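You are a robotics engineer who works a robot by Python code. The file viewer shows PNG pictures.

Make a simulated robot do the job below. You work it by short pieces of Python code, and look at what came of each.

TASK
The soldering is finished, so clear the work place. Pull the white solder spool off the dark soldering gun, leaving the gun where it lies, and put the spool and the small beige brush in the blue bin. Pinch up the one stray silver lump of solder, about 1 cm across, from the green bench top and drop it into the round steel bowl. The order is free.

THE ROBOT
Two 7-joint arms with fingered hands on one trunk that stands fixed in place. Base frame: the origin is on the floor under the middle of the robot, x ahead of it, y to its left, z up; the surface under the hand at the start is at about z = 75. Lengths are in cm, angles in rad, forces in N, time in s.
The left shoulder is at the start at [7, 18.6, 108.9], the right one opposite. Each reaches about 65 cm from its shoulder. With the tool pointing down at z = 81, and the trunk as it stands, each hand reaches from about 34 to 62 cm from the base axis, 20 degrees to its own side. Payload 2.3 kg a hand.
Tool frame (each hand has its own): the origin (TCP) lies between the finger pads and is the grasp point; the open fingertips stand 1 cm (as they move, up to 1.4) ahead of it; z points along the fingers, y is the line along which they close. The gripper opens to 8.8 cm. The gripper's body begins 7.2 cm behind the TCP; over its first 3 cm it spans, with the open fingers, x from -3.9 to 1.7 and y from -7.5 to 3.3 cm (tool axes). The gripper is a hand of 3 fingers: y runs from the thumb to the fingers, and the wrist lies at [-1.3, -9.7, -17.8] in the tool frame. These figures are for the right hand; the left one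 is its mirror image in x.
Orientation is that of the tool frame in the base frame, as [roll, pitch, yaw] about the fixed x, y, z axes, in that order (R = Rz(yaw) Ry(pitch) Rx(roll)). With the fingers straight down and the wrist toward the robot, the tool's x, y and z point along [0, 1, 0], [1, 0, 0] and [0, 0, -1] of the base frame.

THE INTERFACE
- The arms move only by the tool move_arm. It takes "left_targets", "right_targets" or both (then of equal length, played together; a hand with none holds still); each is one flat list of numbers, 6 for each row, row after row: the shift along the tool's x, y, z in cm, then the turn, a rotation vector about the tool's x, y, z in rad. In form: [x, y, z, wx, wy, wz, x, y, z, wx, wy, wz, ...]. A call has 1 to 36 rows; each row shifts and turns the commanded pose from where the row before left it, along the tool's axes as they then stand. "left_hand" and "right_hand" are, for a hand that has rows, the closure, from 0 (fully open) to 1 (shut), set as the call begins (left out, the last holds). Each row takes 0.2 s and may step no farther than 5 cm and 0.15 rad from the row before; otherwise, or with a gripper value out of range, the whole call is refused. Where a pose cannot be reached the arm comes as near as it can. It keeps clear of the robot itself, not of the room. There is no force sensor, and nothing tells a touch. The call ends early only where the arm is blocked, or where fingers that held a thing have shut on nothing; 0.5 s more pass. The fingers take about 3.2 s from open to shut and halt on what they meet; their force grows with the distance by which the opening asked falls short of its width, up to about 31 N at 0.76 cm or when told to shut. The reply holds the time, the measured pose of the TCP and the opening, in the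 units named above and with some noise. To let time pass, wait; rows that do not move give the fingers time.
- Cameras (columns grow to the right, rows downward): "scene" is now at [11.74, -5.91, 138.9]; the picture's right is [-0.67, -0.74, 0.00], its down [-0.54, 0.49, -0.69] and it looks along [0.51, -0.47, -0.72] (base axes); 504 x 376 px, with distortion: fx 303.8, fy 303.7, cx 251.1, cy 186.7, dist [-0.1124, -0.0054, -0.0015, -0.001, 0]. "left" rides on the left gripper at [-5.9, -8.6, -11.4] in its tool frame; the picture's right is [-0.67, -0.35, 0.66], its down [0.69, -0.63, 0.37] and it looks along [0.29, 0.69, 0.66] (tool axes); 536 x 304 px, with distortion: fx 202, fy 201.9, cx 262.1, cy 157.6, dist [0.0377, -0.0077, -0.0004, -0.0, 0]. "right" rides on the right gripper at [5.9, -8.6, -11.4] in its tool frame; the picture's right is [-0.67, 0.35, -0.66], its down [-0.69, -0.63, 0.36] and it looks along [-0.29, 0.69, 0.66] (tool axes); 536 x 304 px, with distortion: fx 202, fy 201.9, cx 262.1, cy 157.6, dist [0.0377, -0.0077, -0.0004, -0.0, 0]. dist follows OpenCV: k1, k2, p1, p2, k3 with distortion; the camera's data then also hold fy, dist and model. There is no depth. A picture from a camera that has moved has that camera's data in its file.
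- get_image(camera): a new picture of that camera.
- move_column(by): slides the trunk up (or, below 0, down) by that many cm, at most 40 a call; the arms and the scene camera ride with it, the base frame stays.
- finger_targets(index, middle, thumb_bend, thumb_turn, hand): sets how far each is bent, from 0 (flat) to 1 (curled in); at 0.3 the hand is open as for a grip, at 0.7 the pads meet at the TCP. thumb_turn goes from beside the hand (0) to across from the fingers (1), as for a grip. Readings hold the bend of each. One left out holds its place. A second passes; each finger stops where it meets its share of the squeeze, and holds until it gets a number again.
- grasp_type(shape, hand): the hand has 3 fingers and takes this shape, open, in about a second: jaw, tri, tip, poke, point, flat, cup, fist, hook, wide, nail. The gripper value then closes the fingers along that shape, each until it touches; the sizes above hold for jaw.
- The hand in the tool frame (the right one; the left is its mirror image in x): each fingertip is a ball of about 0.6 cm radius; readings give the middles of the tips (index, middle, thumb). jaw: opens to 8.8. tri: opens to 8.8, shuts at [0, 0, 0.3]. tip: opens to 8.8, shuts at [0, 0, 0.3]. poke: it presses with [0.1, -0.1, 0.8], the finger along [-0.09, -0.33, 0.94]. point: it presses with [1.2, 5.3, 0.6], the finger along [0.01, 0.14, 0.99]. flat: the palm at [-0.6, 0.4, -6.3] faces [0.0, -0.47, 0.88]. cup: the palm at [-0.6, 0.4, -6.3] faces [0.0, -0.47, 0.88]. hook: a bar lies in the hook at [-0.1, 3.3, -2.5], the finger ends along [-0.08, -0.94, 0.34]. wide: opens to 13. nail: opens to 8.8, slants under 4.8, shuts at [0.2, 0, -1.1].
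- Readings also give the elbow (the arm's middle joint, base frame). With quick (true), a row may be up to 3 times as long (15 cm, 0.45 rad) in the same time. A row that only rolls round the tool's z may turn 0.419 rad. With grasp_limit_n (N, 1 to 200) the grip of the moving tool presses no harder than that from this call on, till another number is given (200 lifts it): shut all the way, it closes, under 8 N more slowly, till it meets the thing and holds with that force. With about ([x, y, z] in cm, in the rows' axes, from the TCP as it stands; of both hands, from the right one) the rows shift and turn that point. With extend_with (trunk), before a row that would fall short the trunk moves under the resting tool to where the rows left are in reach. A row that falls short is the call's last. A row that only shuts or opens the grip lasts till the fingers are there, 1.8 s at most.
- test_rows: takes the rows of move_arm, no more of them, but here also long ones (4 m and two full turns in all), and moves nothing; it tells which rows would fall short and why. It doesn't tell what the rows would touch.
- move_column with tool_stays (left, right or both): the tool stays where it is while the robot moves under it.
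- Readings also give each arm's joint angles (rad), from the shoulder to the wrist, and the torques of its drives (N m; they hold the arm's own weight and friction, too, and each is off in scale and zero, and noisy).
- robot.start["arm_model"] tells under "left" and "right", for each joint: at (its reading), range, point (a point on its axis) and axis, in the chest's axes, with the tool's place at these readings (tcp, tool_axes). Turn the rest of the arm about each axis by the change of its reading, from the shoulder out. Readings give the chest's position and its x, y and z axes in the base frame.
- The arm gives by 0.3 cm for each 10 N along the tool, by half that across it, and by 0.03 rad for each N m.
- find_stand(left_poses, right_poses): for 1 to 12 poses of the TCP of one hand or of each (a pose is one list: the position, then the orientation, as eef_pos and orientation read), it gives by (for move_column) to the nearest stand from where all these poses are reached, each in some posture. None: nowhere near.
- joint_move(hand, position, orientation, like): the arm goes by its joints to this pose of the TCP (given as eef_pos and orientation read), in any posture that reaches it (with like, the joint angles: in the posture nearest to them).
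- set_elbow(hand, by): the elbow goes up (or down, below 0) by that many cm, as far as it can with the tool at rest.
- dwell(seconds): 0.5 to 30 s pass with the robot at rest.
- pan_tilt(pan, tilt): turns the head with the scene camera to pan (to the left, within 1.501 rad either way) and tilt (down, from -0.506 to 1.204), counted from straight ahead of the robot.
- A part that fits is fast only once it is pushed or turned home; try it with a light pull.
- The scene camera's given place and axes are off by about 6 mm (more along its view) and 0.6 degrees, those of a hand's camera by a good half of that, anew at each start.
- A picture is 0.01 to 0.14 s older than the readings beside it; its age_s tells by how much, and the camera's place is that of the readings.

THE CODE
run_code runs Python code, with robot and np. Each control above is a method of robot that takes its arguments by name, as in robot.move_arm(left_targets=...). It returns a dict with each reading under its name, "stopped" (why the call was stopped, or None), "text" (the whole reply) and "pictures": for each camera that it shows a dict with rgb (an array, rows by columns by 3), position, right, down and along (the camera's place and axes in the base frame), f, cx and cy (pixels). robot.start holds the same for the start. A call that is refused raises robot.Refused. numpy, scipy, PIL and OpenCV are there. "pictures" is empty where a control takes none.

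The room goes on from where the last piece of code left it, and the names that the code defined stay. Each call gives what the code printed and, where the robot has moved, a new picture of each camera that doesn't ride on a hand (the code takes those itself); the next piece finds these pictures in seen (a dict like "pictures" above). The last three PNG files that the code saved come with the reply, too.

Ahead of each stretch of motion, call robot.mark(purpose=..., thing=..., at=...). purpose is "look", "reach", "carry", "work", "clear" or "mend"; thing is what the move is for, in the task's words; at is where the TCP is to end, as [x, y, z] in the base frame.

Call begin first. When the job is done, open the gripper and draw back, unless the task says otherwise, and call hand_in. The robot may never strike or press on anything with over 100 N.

Request:
begin()

```text
The code runs in /workdir/runs/start0.
t: 0.0
left_eef_pos: [44.99, -2.66, 102.68]
left_orientation: [3.14, 0.001, 1.568]
left_opening: 8.74
left_shape: jaw
left_bend: [0.3, 0.3, 0.3, 0.97]
left_fingertips: [[-0.49, 4.91, 0.22], [0.89, 4.98, 0.39], [0.03, -5.02, 0.04]]
left_joint angles: [2.361, 0.002, 1.045, 1.45, 1.799, 1.073, -1.789]
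left_joint torques: [6.48, 1.99, 1.57, -2.5, -0.46, -0.11, 0.04]
left_elbow: [23.8, 16.59, 124.37]
right_eef_pos: [22.34, -33.12, 109.35]
right_orientation: [-3.141, -0.001, 1.571]
right_opening: 8.8
right_shape: jaw
right_bend: [0.3, 0.3, 0.3, 0.97]
right_fingertips: [[0.49, 4.86, 0.2], [-0.81, 4.95, 0.36], [0.01, -5.01, 0.1]]
right_joint angles: [2.78, -0.335, -1.646, 2.169, -2.154, 1.484, 1.311]
right_joint torques: [1.34, -0.87, -1.2, -3.07, 0.49, 0.12, 0.04]
right_elbow: [15.02, -12.88, 129.97]
trunk travel left (down, up): [-64.7, 19.3]
chest position: [0.47, -0.14, 108.83]
chest axes: [[1.0, 0.0, -0.0036], [0.0, 1.0, 0.0016], [0.0036, -0.0016, 1.0]]
head pan, tilt: [-0.74, 0.806]
at 0 s; pictures: scene
```

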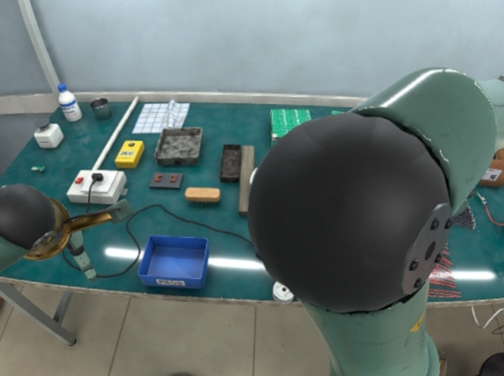

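```python
from PIL import Image
import cv2
def save(p,name,s=2):
    im=Image.fromarray(p['rgb']); im=im.resize((im.width*s,im.height*s),Image.LANCZOS); im.save(name)
P={}
for c in ['scene','left','right']:
    r=robot.get_image(camera=c); P[c]=r['pictures'][c]; save(P[c],c+'.png')
    print(c,{k:v for k,v in P[c].items() if k!='rgb'})
print(robot.start['arm_model'])
print(r.keys())
```

```text
scene {'position': array([ 11.74,  -5.91, 138.9 ]), 'right': array([-0.6743, -0.7384,  0.0013]), 'down': array([-0.5359,  0.4881, -0.6889]), 'along': array([ 0.5081, -0.4653, -0.7248]), 'f': 303.8, 'cx': 251.1, 'cy': 186.7, 'fy': 303.7, 'dist': array([-0.1124, -0.0054, -0.0015, -0.001 ,  0.    ]), 'model': 'radial', 'age_s': 0.018}
left {'position': array([ 36.26,  -8.57, 114.01]), 'right': array([-0.3474, -0.6697, -0.6563]), 'down': array([-0.6285,  0.6858, -0.3671]), 'along': array([ 0.6959,  0.2849, -0.6591]), 'f': 202.0, 'cx': 262.1, 'cy': 157.6, 'fy': 201.9, 'dist': array([ 0.0377, -0.0077, -0.0004, -0.    ,  0.    ]), 'model': 'radial', 'age_s': 0.038}
right {'position': array([ 13.74, -27.39, 120.9 ]), 'right': array([ 0.3492, -0.6709,  0.6542]), 'down': array([-0.6297, -0.6851, -0.3663]), 'along': array([ 0.6939, -0.2841, -0.6616]), 'f': 202.0, 'cx': 262.1, 'cy': 157.6, 'fy': 201.9, 'dist': array([ 0.0377, -0.0077, -0.0004, -0.    ,  0.    ]), 'model': 'radial', 'age_s': 0.037}
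{'left': {'at': [2.36195, 0.00192, 1.04563, 1.45072, 1.79874, 1.07355, -1.78896], 'range': [[-1.15192, 2.96706], [-0.40143, 2.56563], [-2.56563, 2.56563], [0.03491, 2.51327], [-2.86234, 2.86234], [-2.00713, 2.00713], [-3.00197, 3.00197]], 'point': [[6.6, 13.39, -0.02], [6.6, 18.76, -0.03], [11.41, 18.78, 4.87], [23.45, 16.84, 15.49], [27.93, 11.28, 15.46], [34.26, -1.06, 11.72], [37.6, -1.08, 7.36]], 'axis': [[0.0, -1.0, 0.0016], [-0.7138, 0.0011, 0.7004], [-0.7004, -0.003, -0.7138], [0.6169, 0.5004, -0.6075], [-0.4403, 0.8592, 0.2606], [0.7748, 0.217, 0.5938], [-0.6087, 0.0026, 0.7934]], 'slides': [False, False, False, False, False, False, False], 'tcp': [44.1, -2.38, -5.98], 'tool_axes': [[0.0012, 1.0, -0.0024], [1.0, -0.0011, 0.0087], [0.0087, -0.0024, -1.0]]}, 'right': {'at': [2.78013, -0.33493, -1.64602, 2.17032, -2.15443, 1.48353, 1.31144], 'range': [[-1.15192, 2.96706], [-0.40143, 2.56563], [-2.56563, 2.56563], [0.03491, 2.51327], [-2.86234, 2.86234], [-2.00713, 2.00713], [-3.00197, 3.00197]], 'point': [[6.6, -13.05, 0.02], [6.6, -18.42, 0.02], [8.87, -16.16, 6.09], [14.27, -13.04, 21.02], [13.95, -20.15, 21.64], [11.79, -33.98, 18.44], [15.13, -33.99, 14.07]], 'axis': [[0.0, -1.0, 0.0016], [0.9367, -0.0006, -0.3502], [0.3308, 0.3301, 0.8841], [0.9427, -0.0716, -0.326], [-0.15, -0.9633, -0.2224], [0.7682, -0.2552, 0.5872], [0.607, -0.0016, -0.7947]], 'slides': [False, False, False, False, False, False, False], 'tcp': [21.59, -32.75, 0.72], 'tool_axes': [[0.0, 1.0, -0.002], [1.0, 0.0001, 0.0065], [0.0065, -0.002, -1.0]]}}
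dict_keys(['stopped', 'text', 'taken', 'pictures'])
at 0 s; pictures: scene.png, left.png, right.png
```

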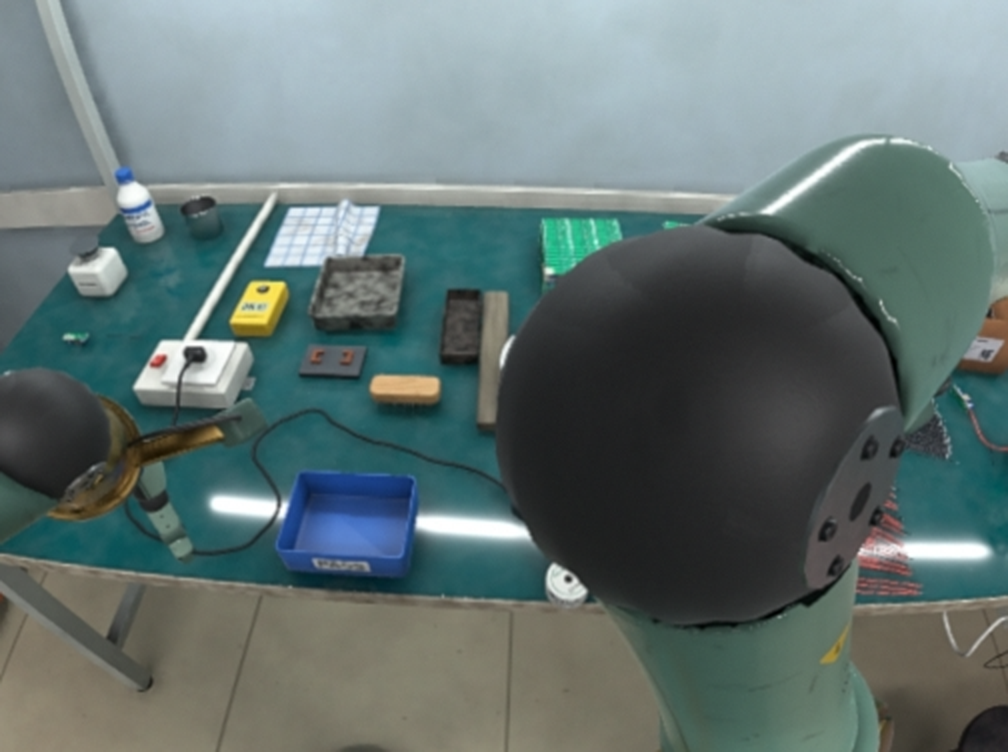

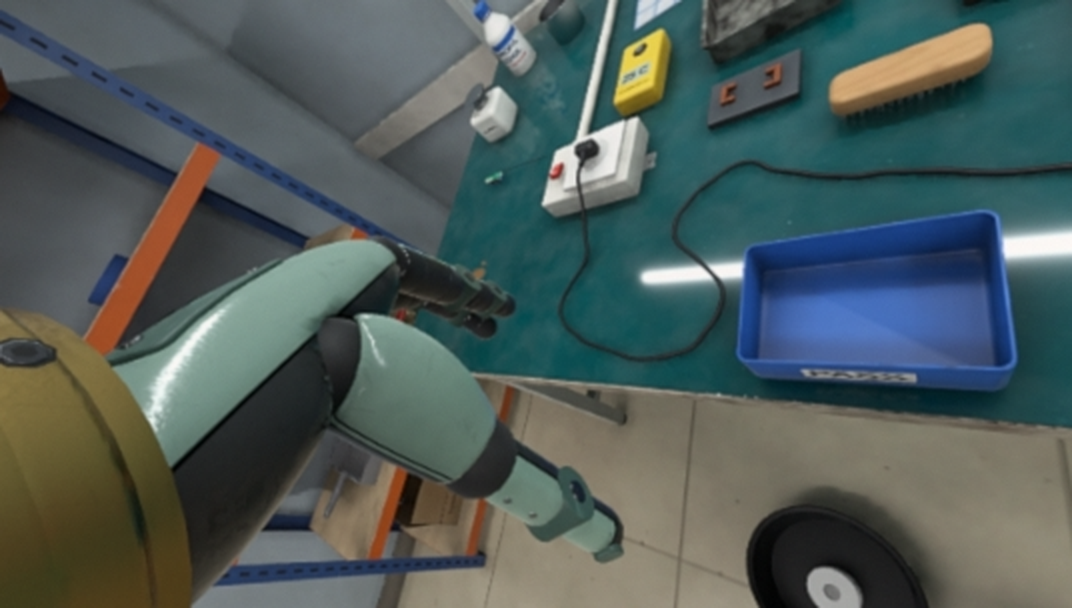

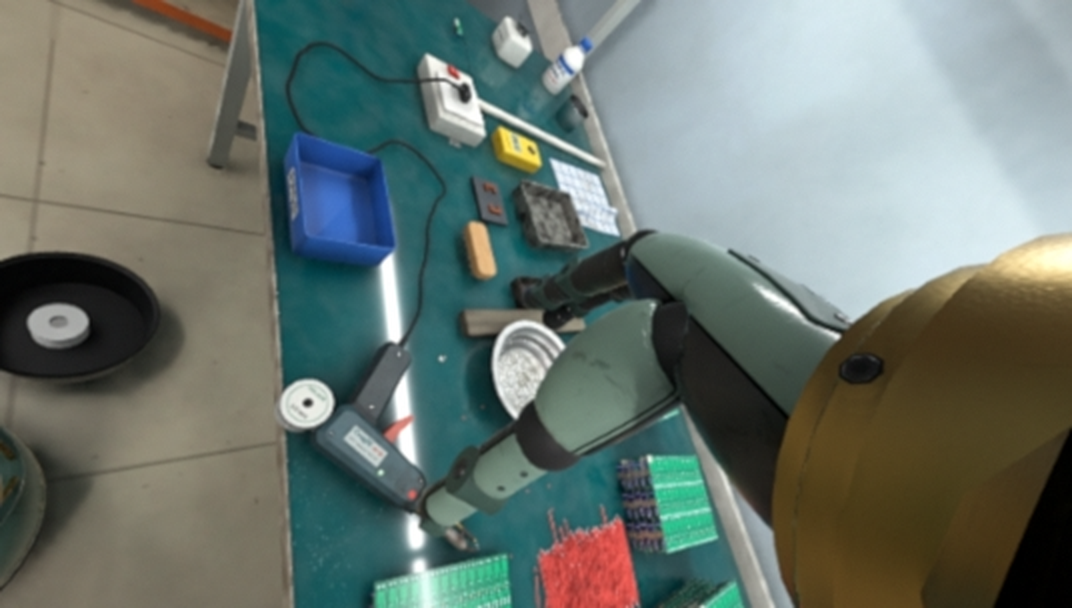

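```python
from scipy.spatial.transform import Rotation as Rot
def K(p): return np.array([[p['f'],0,p['cx']],[0,p['fy'],p['cy']],[0,0,1]])
def Rc(p): return np.array([p['right'],p['down'],p['along']]).T
def ray(p,u,v):
    n=cv2.undistortPoints(np.array([[[u,v]]],float),K(p),np.array(p['dist'],float))[0,0]
    d=Rc(p)@np.array([n[0],n[1],1]); return d/np.linalg.norm(d)
def onz(p,u,v,z=75):
    d=ray(p,u,v); o=np.array(p['position']); return o+d*(z-o[2])/d[2]
def proj(p,X):
    X=np.atleast_2d(np.array(X,float)); c=(X-p['position'])@Rc(p)
    uv,_=cv2.projectPoints(c,np.zeros(3),np.zeros(3),K(p),np.array(p['dist'],float)); return uv[:,0]
def tri(*obs):
    A=np.zeros((3,3));b=np.zeros(3)
    for p,u,v in obs:
        d=ray(p,u,v);M=np.eye(3)-np.outer(d,d);A+=M;b+=M@p['position']
    X=np.linalg.solve(A,b)
    return X,[round(float(np.linalg.norm(np.cross(X-p['position'],ray(p,u,v)))),2) for p,u,v in obs]
def crop(p,box,name,s=8):
    im=Image.fromarray(p['rgb']).crop(box); im=im.resize((im.width*s,im.height*s),Image.BICUBIC); im.save(name)
def top(p,name,xr=(10,80),yr=(-80,10),z=75,s=10):
    xs=np.arange(xr[1],xr[0],-1/s); ys=np.arange(yr[1],yr[0],-1/s)
    Y,X=np.meshgrid(ys,xs); pts=np.stack([X,Y,np.full_like(X,z)],-1).reshape(-1,3)
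    uv=proj(p,pts).reshape(X.shape+(2,)).astype(np.float32)
    c=(pts-p['position'])@Rc(p); bad=((c[:,2]<1)|(np.hypot(c[:,0],c[:,1])/np.maximum(c[:,2],1e-3)>(1.2 if p['f']>300 else 1.7))).reshape(X.shape)
    im=cv2.remap(p['rgb'],uv[...,0],uv[...,1],cv2.INTER_CUBIC); im[bad]=0
    st=10 if s<15 else 5 if s<35 else 2
    for x in range(int(np.ceil(xr[0]/st))*st,int(xr[1]),st):
        r=int((xr[1]-x)*s); cv2.line(im,(0,r),(12,r),(255,255,0),1); cv2.putText(im,str(x),(14,r+4),0,0.4,(255,255,0),1)
        for y in range(int(np.ceil(yr[0]/st))*st,int(yr[1]),st):
            cv2.circle(im,(int((yr[1]-y)*s),r),1,(255,255,0),-1)
    for y in range(int(np.ceil(yr[0]/st))*st,int(yr[1]),st):
        cc=int((yr[1]-y)*s); cv2.line(im,(cc,0),(cc,12),(255,255,0),1); cv2.putText(im,str(y),(cc-10,24),0,0.4,(255,255,0),1)
    Image.fromarray(im).save(name)
np.set_printoptions(precision=2,suppress=True)
crop(P['right'],(125,150,305,290),'a.png',6)
top(P['right'],'b.png',xr=(0,80),yr=(-80,10))
top(P['scene'],'c.png',xr=(0,80),yr=(-80,10))
print('spool',tri((P['right'],153.3,201.2),(P['scene'],283.5,289.5)))
print('brush',tri((P['right'],240,124),(P['scene'],202.5,193),(P['left'],456,32)))
print('lump',onz(P['right'],220.7,179,75.4))
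```

```text
spool (array([ 28.2 , -30.2 ,  77.42]), [0.45, 0.45])
brush (array([ 61.12, -33.4 ,  78.97]), [0.05, 0.28, 0.24])
lump [ 44.06 -39.35  75.4 ]
at 0 s; pictures: a.png, b.png, c.png
```

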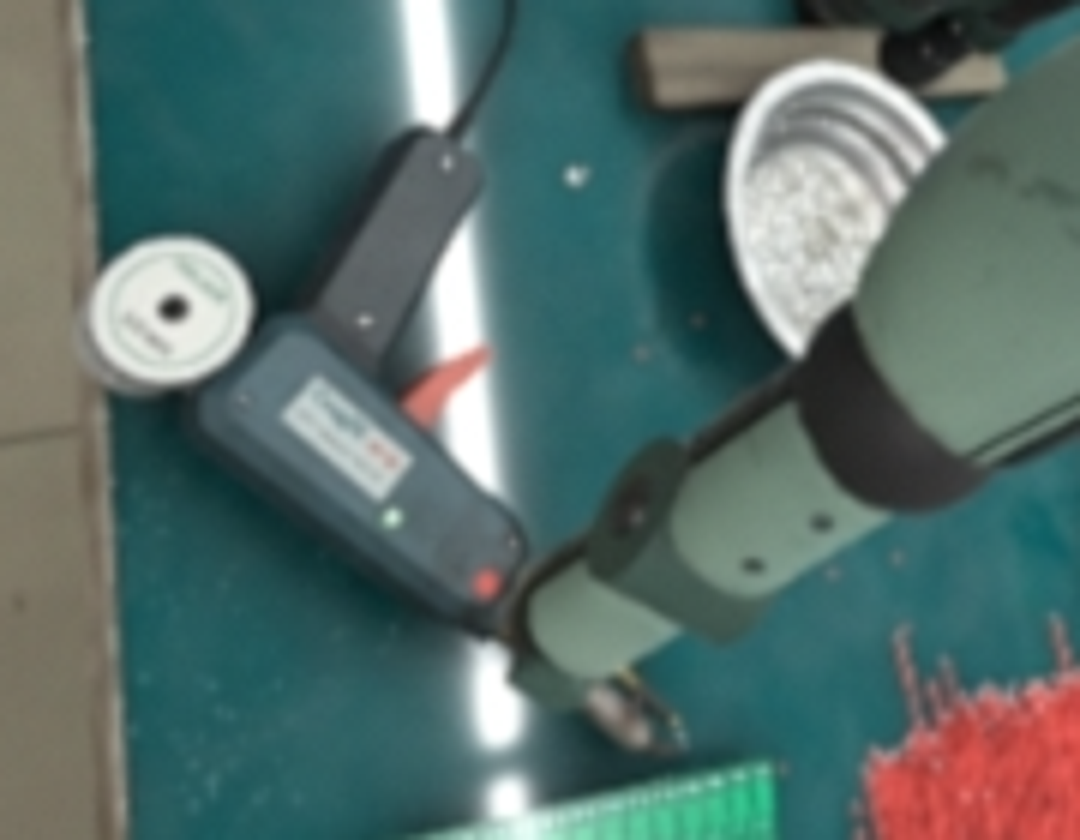

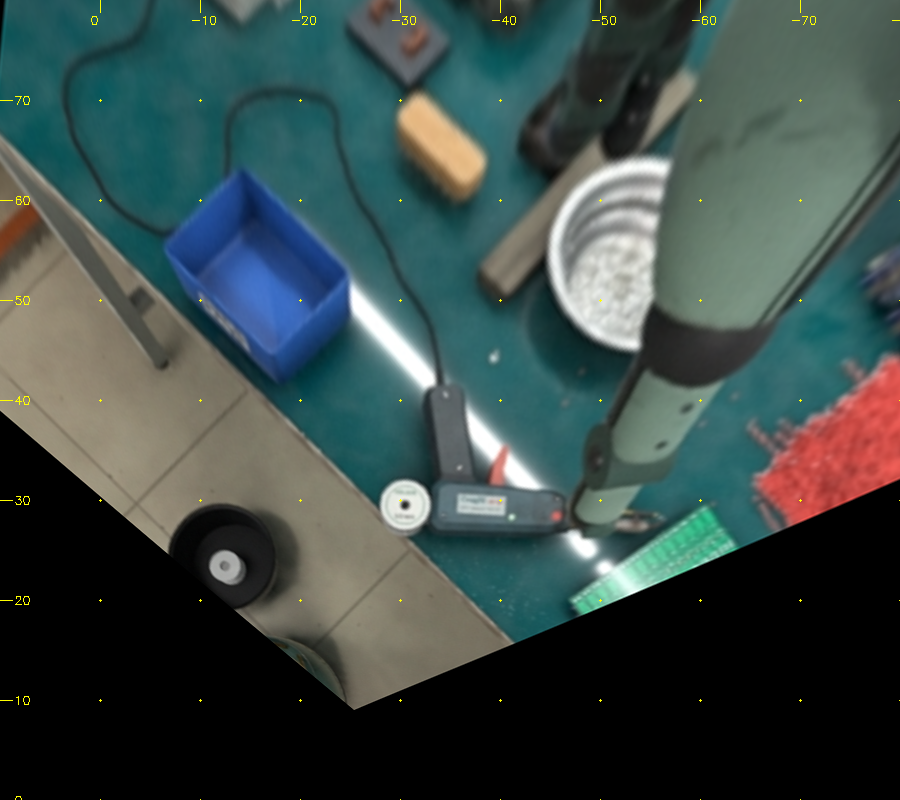

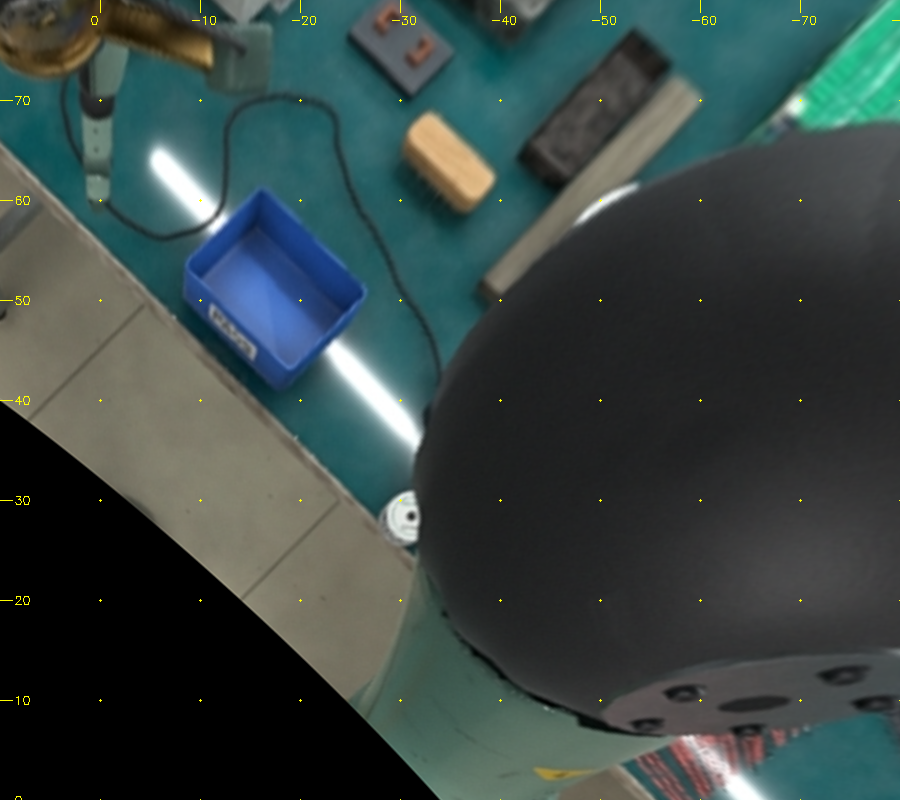

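```python
from scipy.spatial.transform import Slerp
S=dict(robot.start)
def upd(r):
    for k,v in r.items():
        if k not in('pictures',): S[k]=v
    return r
def pose(h): return np.array(S[h+'_eef_pos'],float),Rot.from_euler('xyz',S[h+'_orientation'])
CMD={h:pose(h) for h in('left','right')}
R0=Rot.from_matrix(np.array([[0,1,0],[1,0,0],[0,0,-1.]]).T)
def ori(yaw=0,fwd=0,side=0):
    # yaw: heading of tool y (deg); fwd: fingers lean toward +tool y; side: fingers lean toward +tool x
    return Rot.from_euler('z',yaw,degrees=True)*R0*Rot.from_euler('x',-fwd,degrees=True)*Rot.from_euler('y',side,degrees=True)
def plan(h,wps,v=3.0,w=0.12,n=None,rnd=3.0,start=None,ease=True):
    p0,r0=start or CMD[h]
    ps=[p0]+[np.array(p,float) for p,_ in wps]; rs=[r0]
    for _,r in wps: rs.append(r if r is not None else rs[-1])
    L=[max(np.linalg.norm(ps[i+1]-ps[i])/v,(rs[i].inv()*rs[i+1]).magnitude()/w,1e-3) for i in range(len(wps))]
    T=np.r_[0,np.cumsum(L)]; sl=Slerp(T,Rot.concatenate(rs)); ps=np.array(ps)
    if n is None: n=int(np.ceil(T[-1]))+(2 if ease else 0)
    sp=np.ones(n)
    if ease and n>=4: sp[0]=sp[-1]=0.3; sp[1]=sp[-2]=0.7
    ts=np.minimum(np.cumsum(sp)/sp.sum()*T[-1],T[-1]); out=[]
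    for t in ts:
        hw=min(rnd/v,t,T[-1]-t); tt=np.clip(np.linspace(t-hw,t+hw,9),0,T[-1])
        out.append((np.array([np.interp(tt,T,ps[:,k]).mean() for k in range(3)]),sl(tt).mean()))
    return out
def rows(h,poses,start=None):
    p,r=start or CMD[h]; o=[]
    for q,s in poses:
        o+=list(r.inv().apply(q-p))+list((r.inv()*s).as_rotvec()); p,r=q,s
    return [float(x) for x in o]
def show(h):
    p,r=pose(h); print(h,'pos',p,'cmd',CMD[h][0],'rot err',np.round((CMD[h][1].inv()*r).as_rotvec(),3).tolist(),'open',S[h+'_opening'],'tips',S[h+'_fingertips'],'\n  q',S[h+'_joint angles'],'tau',S[h+'_joint torques'],'elbow',S[h+'_elbow'],'bend',S[h+'_bend'],'chest',S['chest position'])
def go(left=None,right=None,**kw):
    a={}
    for h,ps in(('left',left),('right',right)):
        if ps: a[h+'_targets']=rows(h,ps)
    r=upd(robot.move_arm(**a,**kw))
    for h,ps in(('left',left),('right',right)):
        if ps:
            CMD[h]=ps[-1] if not r['stopped'] else pose(h); show(h)
    print('stopped:',r['stopped'],'t',r.get('t')); return r
def test(left=None,right=None):
    a={}
    for h,ps in(('left',left),('right',right)):
        if ps: a[h+'_targets']=rows(h,ps)
    print(robot.test_rows(**a)['text'])
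def pic(c,n=1):
    ps=[robot.get_image(camera=c)['pictures'][c] for _ in range(n)]
    p=dict(ps[-1]); p['rgb']=np.mean([q['rgb'] for q in ps],0).round().astype(np.uint8)
    for k in('position','right','down','along'): p[k]=np.mean([q[k] for q in ps],0)
    return p
print(list(S.keys()))
pl=plan('right',[([44,-39.3,84],ori())]); print(len(pl)); test(right=pl)
crop(P['scene'],(230,240,320,320),'a.png',10)
crop(P['right'],(130,180,190,230),'b.png',16)
```

```text
['stopped', 'text', 't', 'left_eef_pos', 'left_orientation', 'left_opening', 'left_shape', 'left_bend', 'left_fingertips', 'left_joint angles', 'left_joint torques', 'left_elbow', 'right_eef_pos', 'right_orientation', 'right_opening', 'right_shape', 'right_bend', 'right_fingertips', 'right_joint angles', 'right_joint torques', 'right_elbow', 'trunk travel left (down, up)', 'chest position', 'chest axes', 'head pan, tilt', 'pictures', 'arm_model']
14
every row is in reach
right fingertips at the last pose, as now bent (base frame): [[48.9, -38.7, 83.9], [49.0, -40.1, 83.8], [39.0, -39.2, 84.0]]
at 0 s; pictures: scene, a.png, b.png
```

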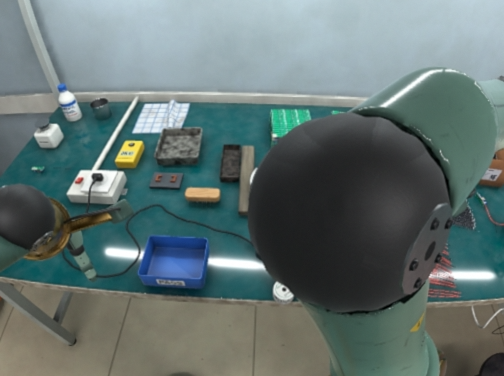

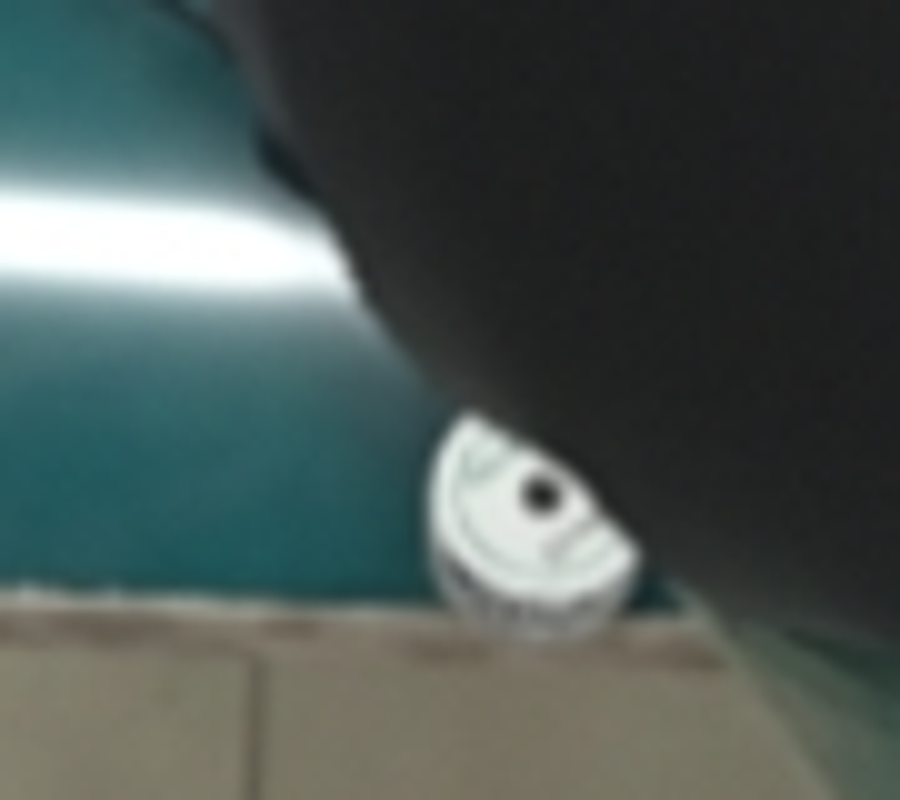

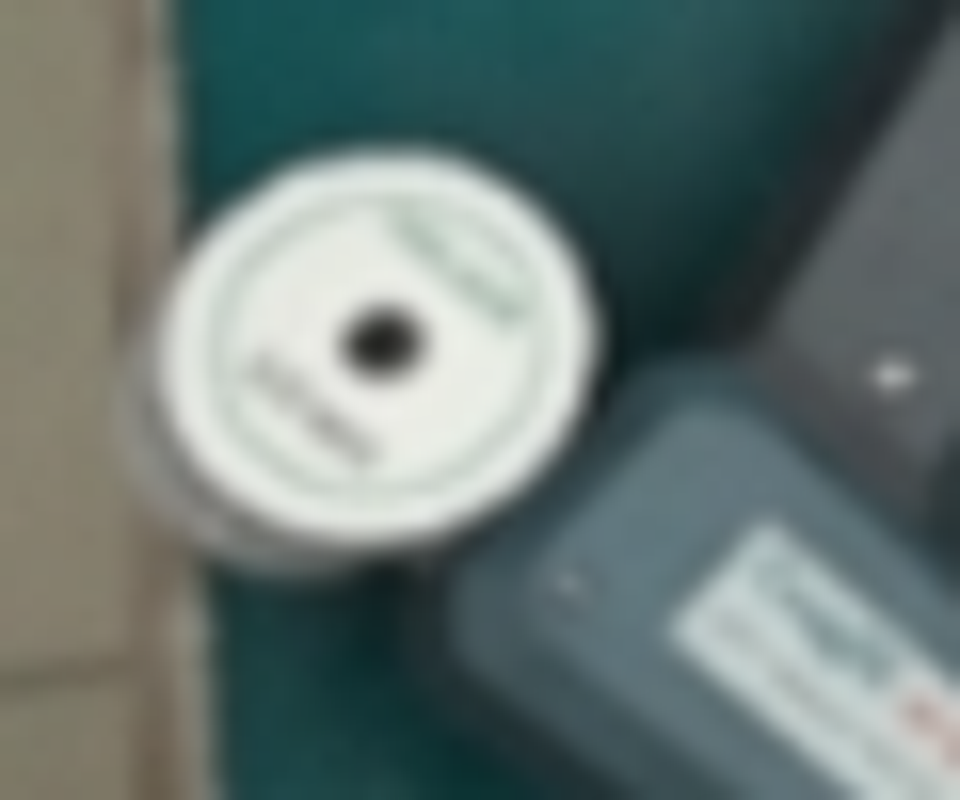

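```python
P0={c:pic(c,4) for c in('scene','left','right')}
robot.mark(purpose='reach',thing='stray silver lump of solder',at=[44,-39.3,76.3])
upd(robot.grasp_type(shape='nail',hand='right'))
pl=plan('right',[([43,-39,86],ori())])
r=go(right=pl,right_hand=0.62)
print(r['text'])
P1={c:pic(c,4) for c in('scene','right')}
save(P1['scene'],'a.png');save(P1['right'],'b.png')
```

```text
right pos [ 43.09 -38.83  86.15] cmd [ 43. -39.  86.] rot err [0.001, 0.001, -0.0] open 3.39 tips [[0.13, 2.29, -1.06], [-0.77, -0.34, -4.0], [0.01, -2.36, -1.16]] 
  q [1.977, 0.122, -0.908, 1.611, -1.246, 0.972, 1.223] tau [4.62, -1.33, -2.27, -1.72, 0.38, 0.18, 0.03] elbow [28.59, -23.3, 116.34] bend [0.64, 0.93, 0.43, 1.0] chest [0.57, -0.32, 108.91]
stopped: None t 4.6
t: 4.6
left_eef_pos: [45.0, -2.67, 102.68]
left_orientation: [-3.141, -0.001, 1.568]
left_opening: 8.74
left_shape: jaw
left_bend: [0.3, 0.3, 0.3, 0.97]
left_fingertips: [[-0.49, 4.91, 0.22], [0.89, 4.98, 0.39], [0.03, -5.02, 0.04]]
left_joint angles: [2.368, 0.007, 1.047, 1.461, 1.799, 1.075, -1.785]
left_joint torques: [6.66, 2.28, 1.54, -2.25, -0.46, -0.12, 0.06]
left_elbow: [24.22, 16.79, 124.56]
right_eef_pos: [43.09, -38.83, 86.15]
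right_orientation: [-3.141, -0.001, 1.571]
right_opening: 3.39
right_shape: nail
right_bend: [0.64, 0.93, 0.43, 1.0]
right_fingertips: [[0.13, 2.29, -1.06], [-0.77, -0.34, -4.0], [0.01, -2.36, -1.16]]
right_joint angles: [1.977, 0.122, -0.908, 1.611, -1.246, 0.972, 1.223]
right_joint torques: [4.62, -1.33, -2.27, -1.72, 0.38, 0.18, 0.03]
right_elbow: [28.59, -23.3, 116.34]
right joints allow a turn about the tool's z of: [0.873, -1.047]
trunk travel left (down, up): [-64.7, 19.3]
chest position: [0.57, -0.32, 108.91]
chest axes: [[1.0, 0.0, -0.0053], [0.0, 1.0, 0.0023], [0.0053, -0.0023, 1.0]]
head pan, tilt: [-0.74, 0.806]
at 5 s; pictures: scene, a.png, b.png
```

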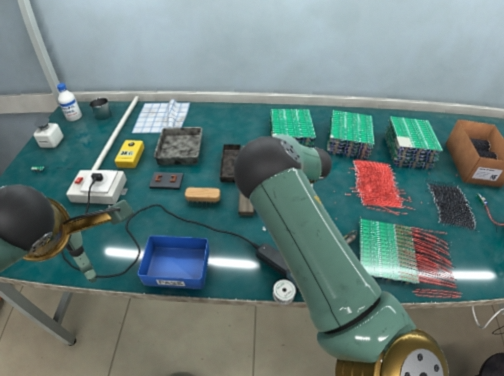

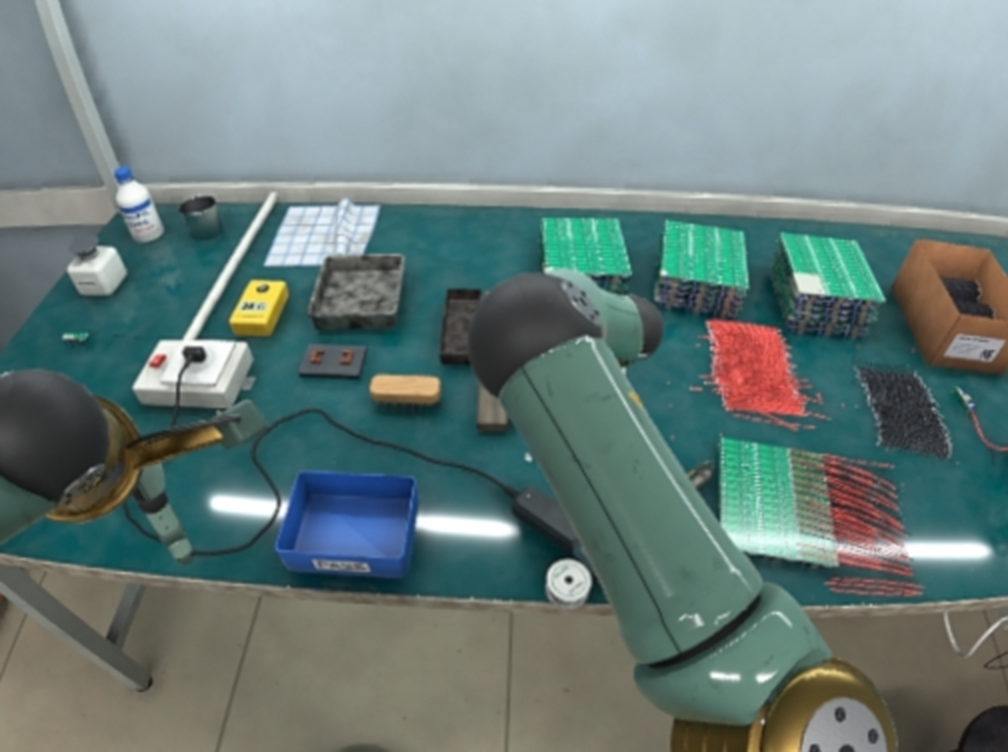

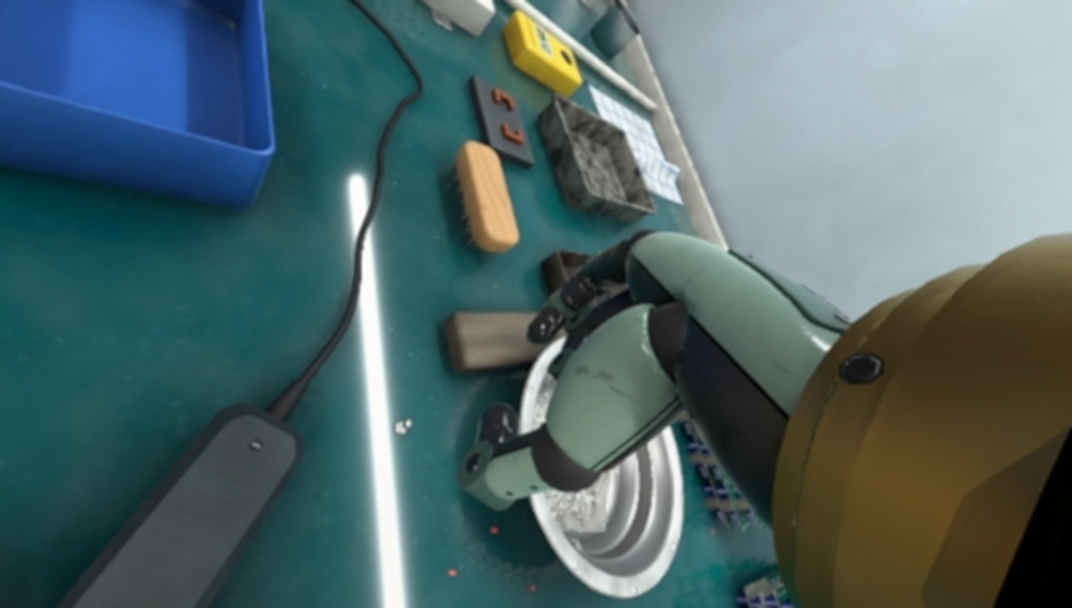

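```python
crop(P1['right'],(186,198,216,228),'a.png',24)
crop(P0['right'],(206,164,236,194),'b.png',24)
top(P1['right'],'c.png',xr=(30,70),yr=(-65,-20),s=20)
def cen(p,u,v,r=4,ch=0):
    u0,v0=int(round(u)),int(round(v)); a=p['rgb'][v0-r:v0+r+1,u0-r:u0+r+1,ch].astype(float)
    bg=np.median(np.r_[a[0],a[-1],a[:,0],a[:,-1]]); w=np.clip(a-bg-0.25*(a.max()-bg),0,None); yy,xx=np.mgrid[-r:r+1,-r:r+1]
    return (p,u0+(w*xx).sum()/w.sum(),v0+(w*yy).sum()/w.sum())
o0=cen(P0['right'],220.5,179);o1=cen(P1['right'],201,213,7);o2=cen(P1['scene'],263.5,228,3)
print(o0[1:],o1[1:],o2[1:])
print(tri(o0,o1),tri(o0,o1,o2)); print([onz(*o,75.4) for o in(o0,o1,o2)])
for a,b in[((231.8,208.2),(225.7,286)),((240.8,203),(246.7,264.7)),((199,176.3),(127.3,222))]:
    print(tri(cen(P0['right'],*a,3),cen(P1['right'],*b,4)))
print(proj(P1['right'],pose('right')[0]+pose('right')[1].apply(S['right_fingertips']))*2)
```

```text
(np.float64(220.3857312722949), np.float64(178.85112960760998)) (np.float64(197.3697073243203), np.float64(213.5544495617293)) (np.float64(263.74458204334366), np.float64(228.45704334365325))
(array([ 43.86, -39.07,  75.61]), [0.13, 0.13]) (array([ 43.44, -38.94,  75.94]), [0.24, 0.27, 0.42])
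[array([ 44.03, -39.26,  75.4 ]), array([ 43.93, -38.98,  75.4 ]), array([ 43.24, -39.1 ,  75.4 ])]
(array([ 39.97, -46.63,  74.67]), [0.04, 0.04])
(array([ 43.29, -48.46,  74.15]), [0.0, 0.0])
(array([ 38.87, -34.03,  78.18]), [0.02, 0.02])
[[542.79 337.49]
 [600.18 382.42]
 [501.01 437.44]]
at 5 s; pictures: a.png, b.png, c.png
```

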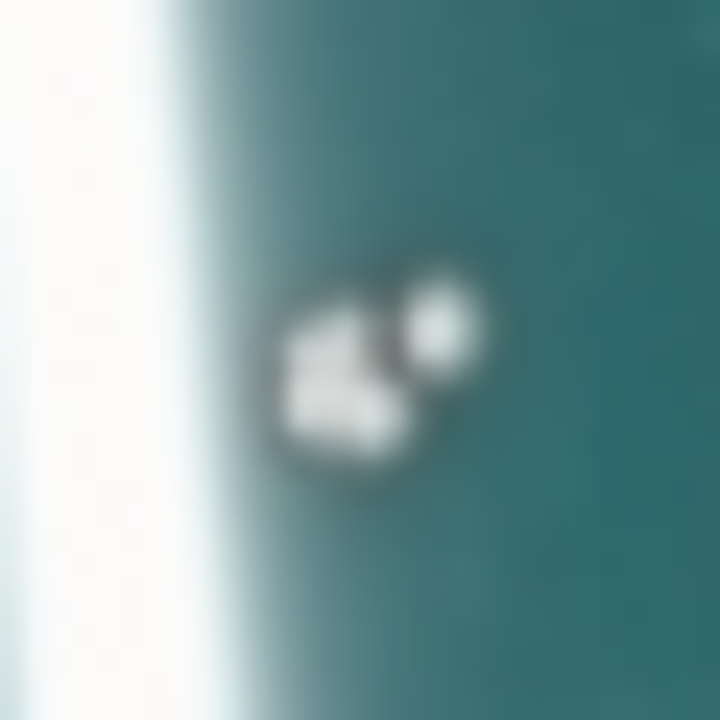

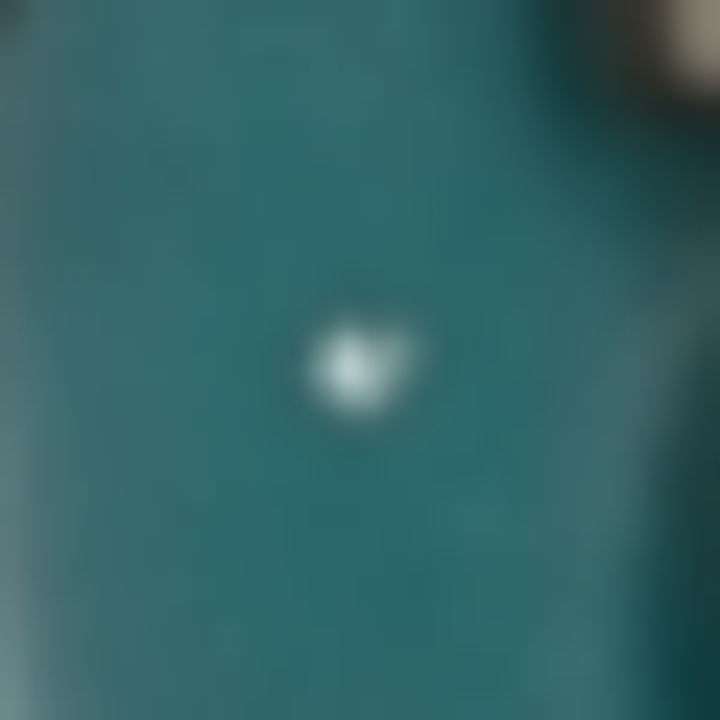

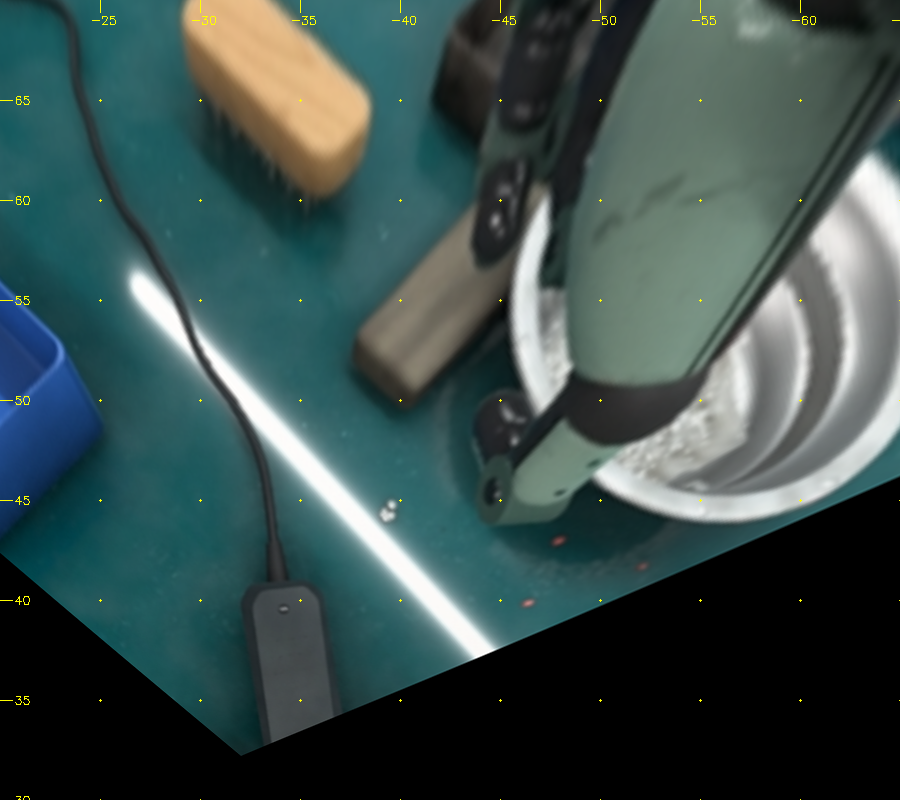

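```python
robot.mark(purpose='reach',thing='stray silver lump of solder',at=[44.1,-39.4,75.0])
pl=plan('right',[([44.05,-39.5,77.8],ori())],v=2.5)
r=go(right=pl,right_hand=0.73)
P2={c:pic(c,6) for c in('right',)}
save(P2['right'],'a.png'); crop(P2['right'],(210,160,300,250),'b.png',10)
```

```text
right pos [ 43.94 -39.48  77.95] cmd [ 44.05 -39.5   77.8 ] rot err [0.003, 0.002, -0.0] open 2.3 tips [[0.17, 1.84, -0.95], [-0.84, -0.29, -3.87], [0.16, -1.78, -1.21]] 
  q [1.703, 0.234, -0.759, 1.372, -1.084, 0.881, 1.145] tau [4.88, -0.57, -2.03, -1.15, 0.47, 0.17, -0.01] elbow [28.69, -25.28, 110.21] bend [0.7, 0.93, 0.5, 1.0] chest [0.58, -0.35, 108.91]
stopped: None t 6.1
at 6 s; pictures: scene, a.png, b.png
```

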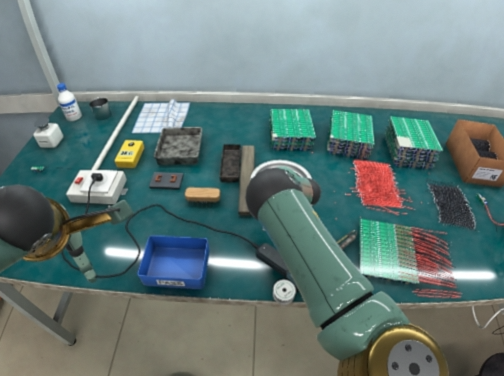

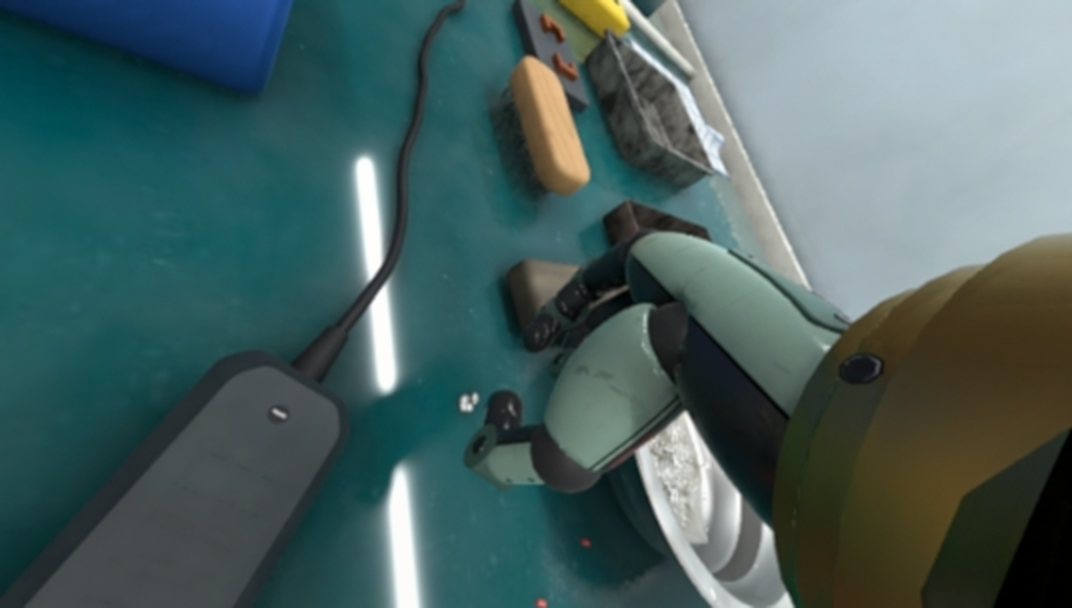

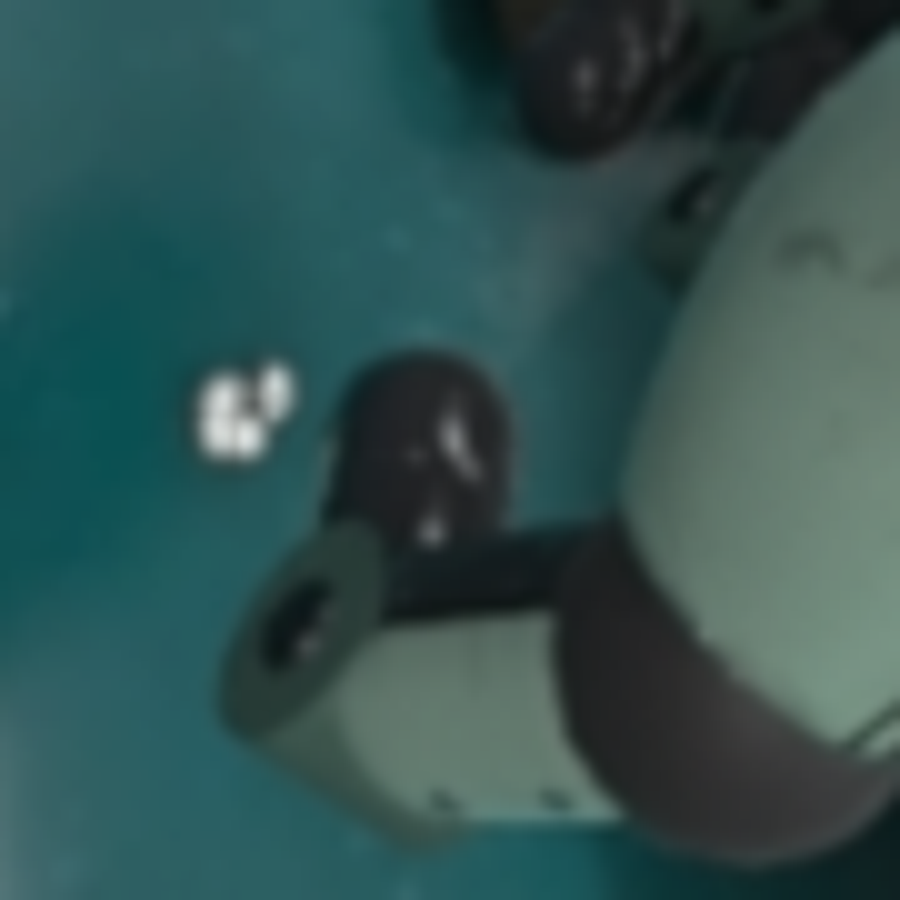

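```python
o0=(P0['right'],220.9,178.8); o1=(P1['right'],201.1,212.9); o2=(P2['right'],233.7,200.7)
print(tri(o0,o1,o2),tri(o1,o2),[onz(*o2,z) for z in(75.1,75.3,75.5)])
for a,b,c in[((231.8,208.2),(225.7,286),(270.5,299)),((240.8,203),(246.7,264.7),(292.7,271)),((199,176.3),(127.3,222),(139,206))]:
    ob=[cen(P0['right'],*a,3),cen(P1['right'],*b,4),cen(P2['right'],*c,4)]
    print(tri(*ob),tri(*ob[1:]))
tp=pose('right')[0]+pose('right')[1].apply(S['right_fingertips'])
print(tp,(proj(P2['right'],tp)+0.5-[210,160])*10)
top(P2['right'],'a.png',xr=(40,50),yr=(-45,-35),z=75.3,s=80)
```

```text
(array([ 44.49, -39.48,  74.86]), [0.03, 0.03, 0.01]) (array([ 44.45, -39.44,  74.92]), [0.01, 0.01]) [array([ 44.34, -39.38,  75.1 ]), array([ 44.22, -39.3 ,  75.3 ]), array([ 44.1 , -39.21,  75.5 ])]
(array([ 39.93, -46.6 ,  74.76]), [0.04, 0.05, 0.02]) (array([ 39.85, -46.39,  75.02]), [0.01, 0.01])
(array([ 43.13, -48.28,  74.55]), [0.08, 0.07, 0.09]) (array([ 42.93, -47.85,  75.09]), [0.01, 0.01])
(array([ 38.85, -34.03,  78.21]), [0.02, 0.02, 0.02]) (array([ 38.99, -34.04,  77.67]), [0.0, 0.0])
[[ 45.78 -39.31  78.9 ]
 [ 43.66 -40.33  81.82]
 [ 42.16 -39.32  79.16]] [[592.73 152.1 ]
 [906.84 349.39]
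 [438.5  528.08]]
at 6 s; pictures: a.png
```

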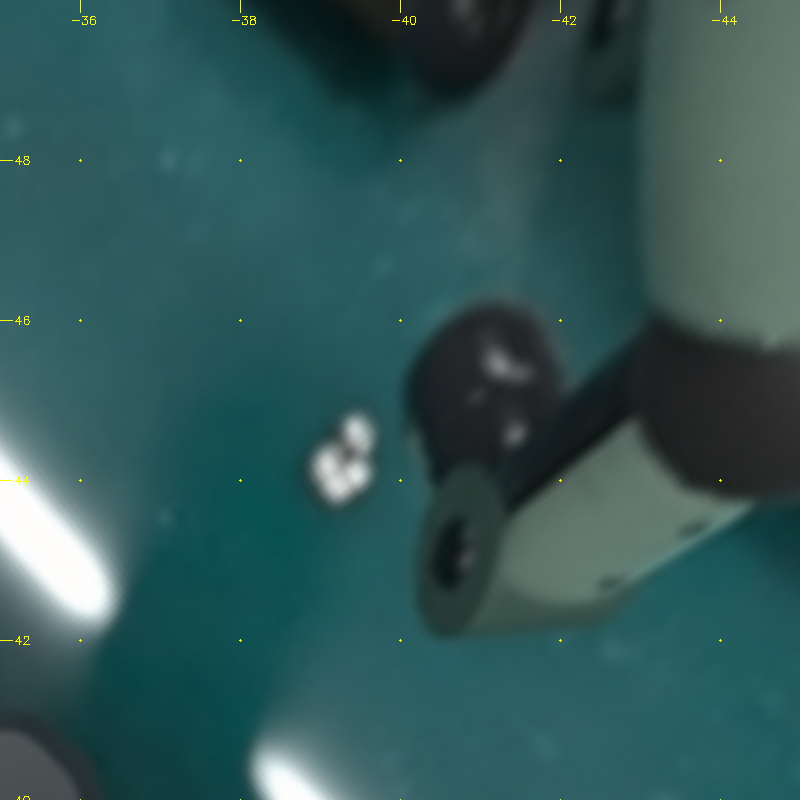

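```python
def over(p,pts,box,s=6,rad=0.6):
    im=np.array(Image.fromarray(np.clip(255*(p['rgb']/255.)**0.6,0,255).astype(np.uint8)).crop(box).resize(((box[2]-box[0])*s,(box[3]-box[1])*s),Image.BICUBIC))
    for X in pts:
        uv=(proj(p,X)[0]+0.5-box[:2])*s; d=(X-p['position'])@p['along']
        cv2.circle(im,tuple(int(x) for x in uv),int(rad*p['f']/d*s),(255,255,0),1)
    return im
t0=np.array(robot.start['right_eef_pos'])+Rot.from_euler('xyz',robot.start['right_orientation']).apply(robot.start['right_fingertips'])
t1=np.array([43.09,-38.83,86.15])+R0.apply([[0.13, 2.29, -1.06], [-0.77, -0.34, -4.0], [0.01, -2.36, -1.16]])
Image.fromarray(over(P0['right'],t0,(195,125,315,285))).save('a.png')
Image.fromarray(over(P1['right'],t1,(215,140,305,260),8)).save('b.png')
Image.fromarray(over(P2['right'],tp,(215,140,305,260),8)).save('c.png')
```

```text
at 6 s; pictures: a.png, b.png, c.png
```

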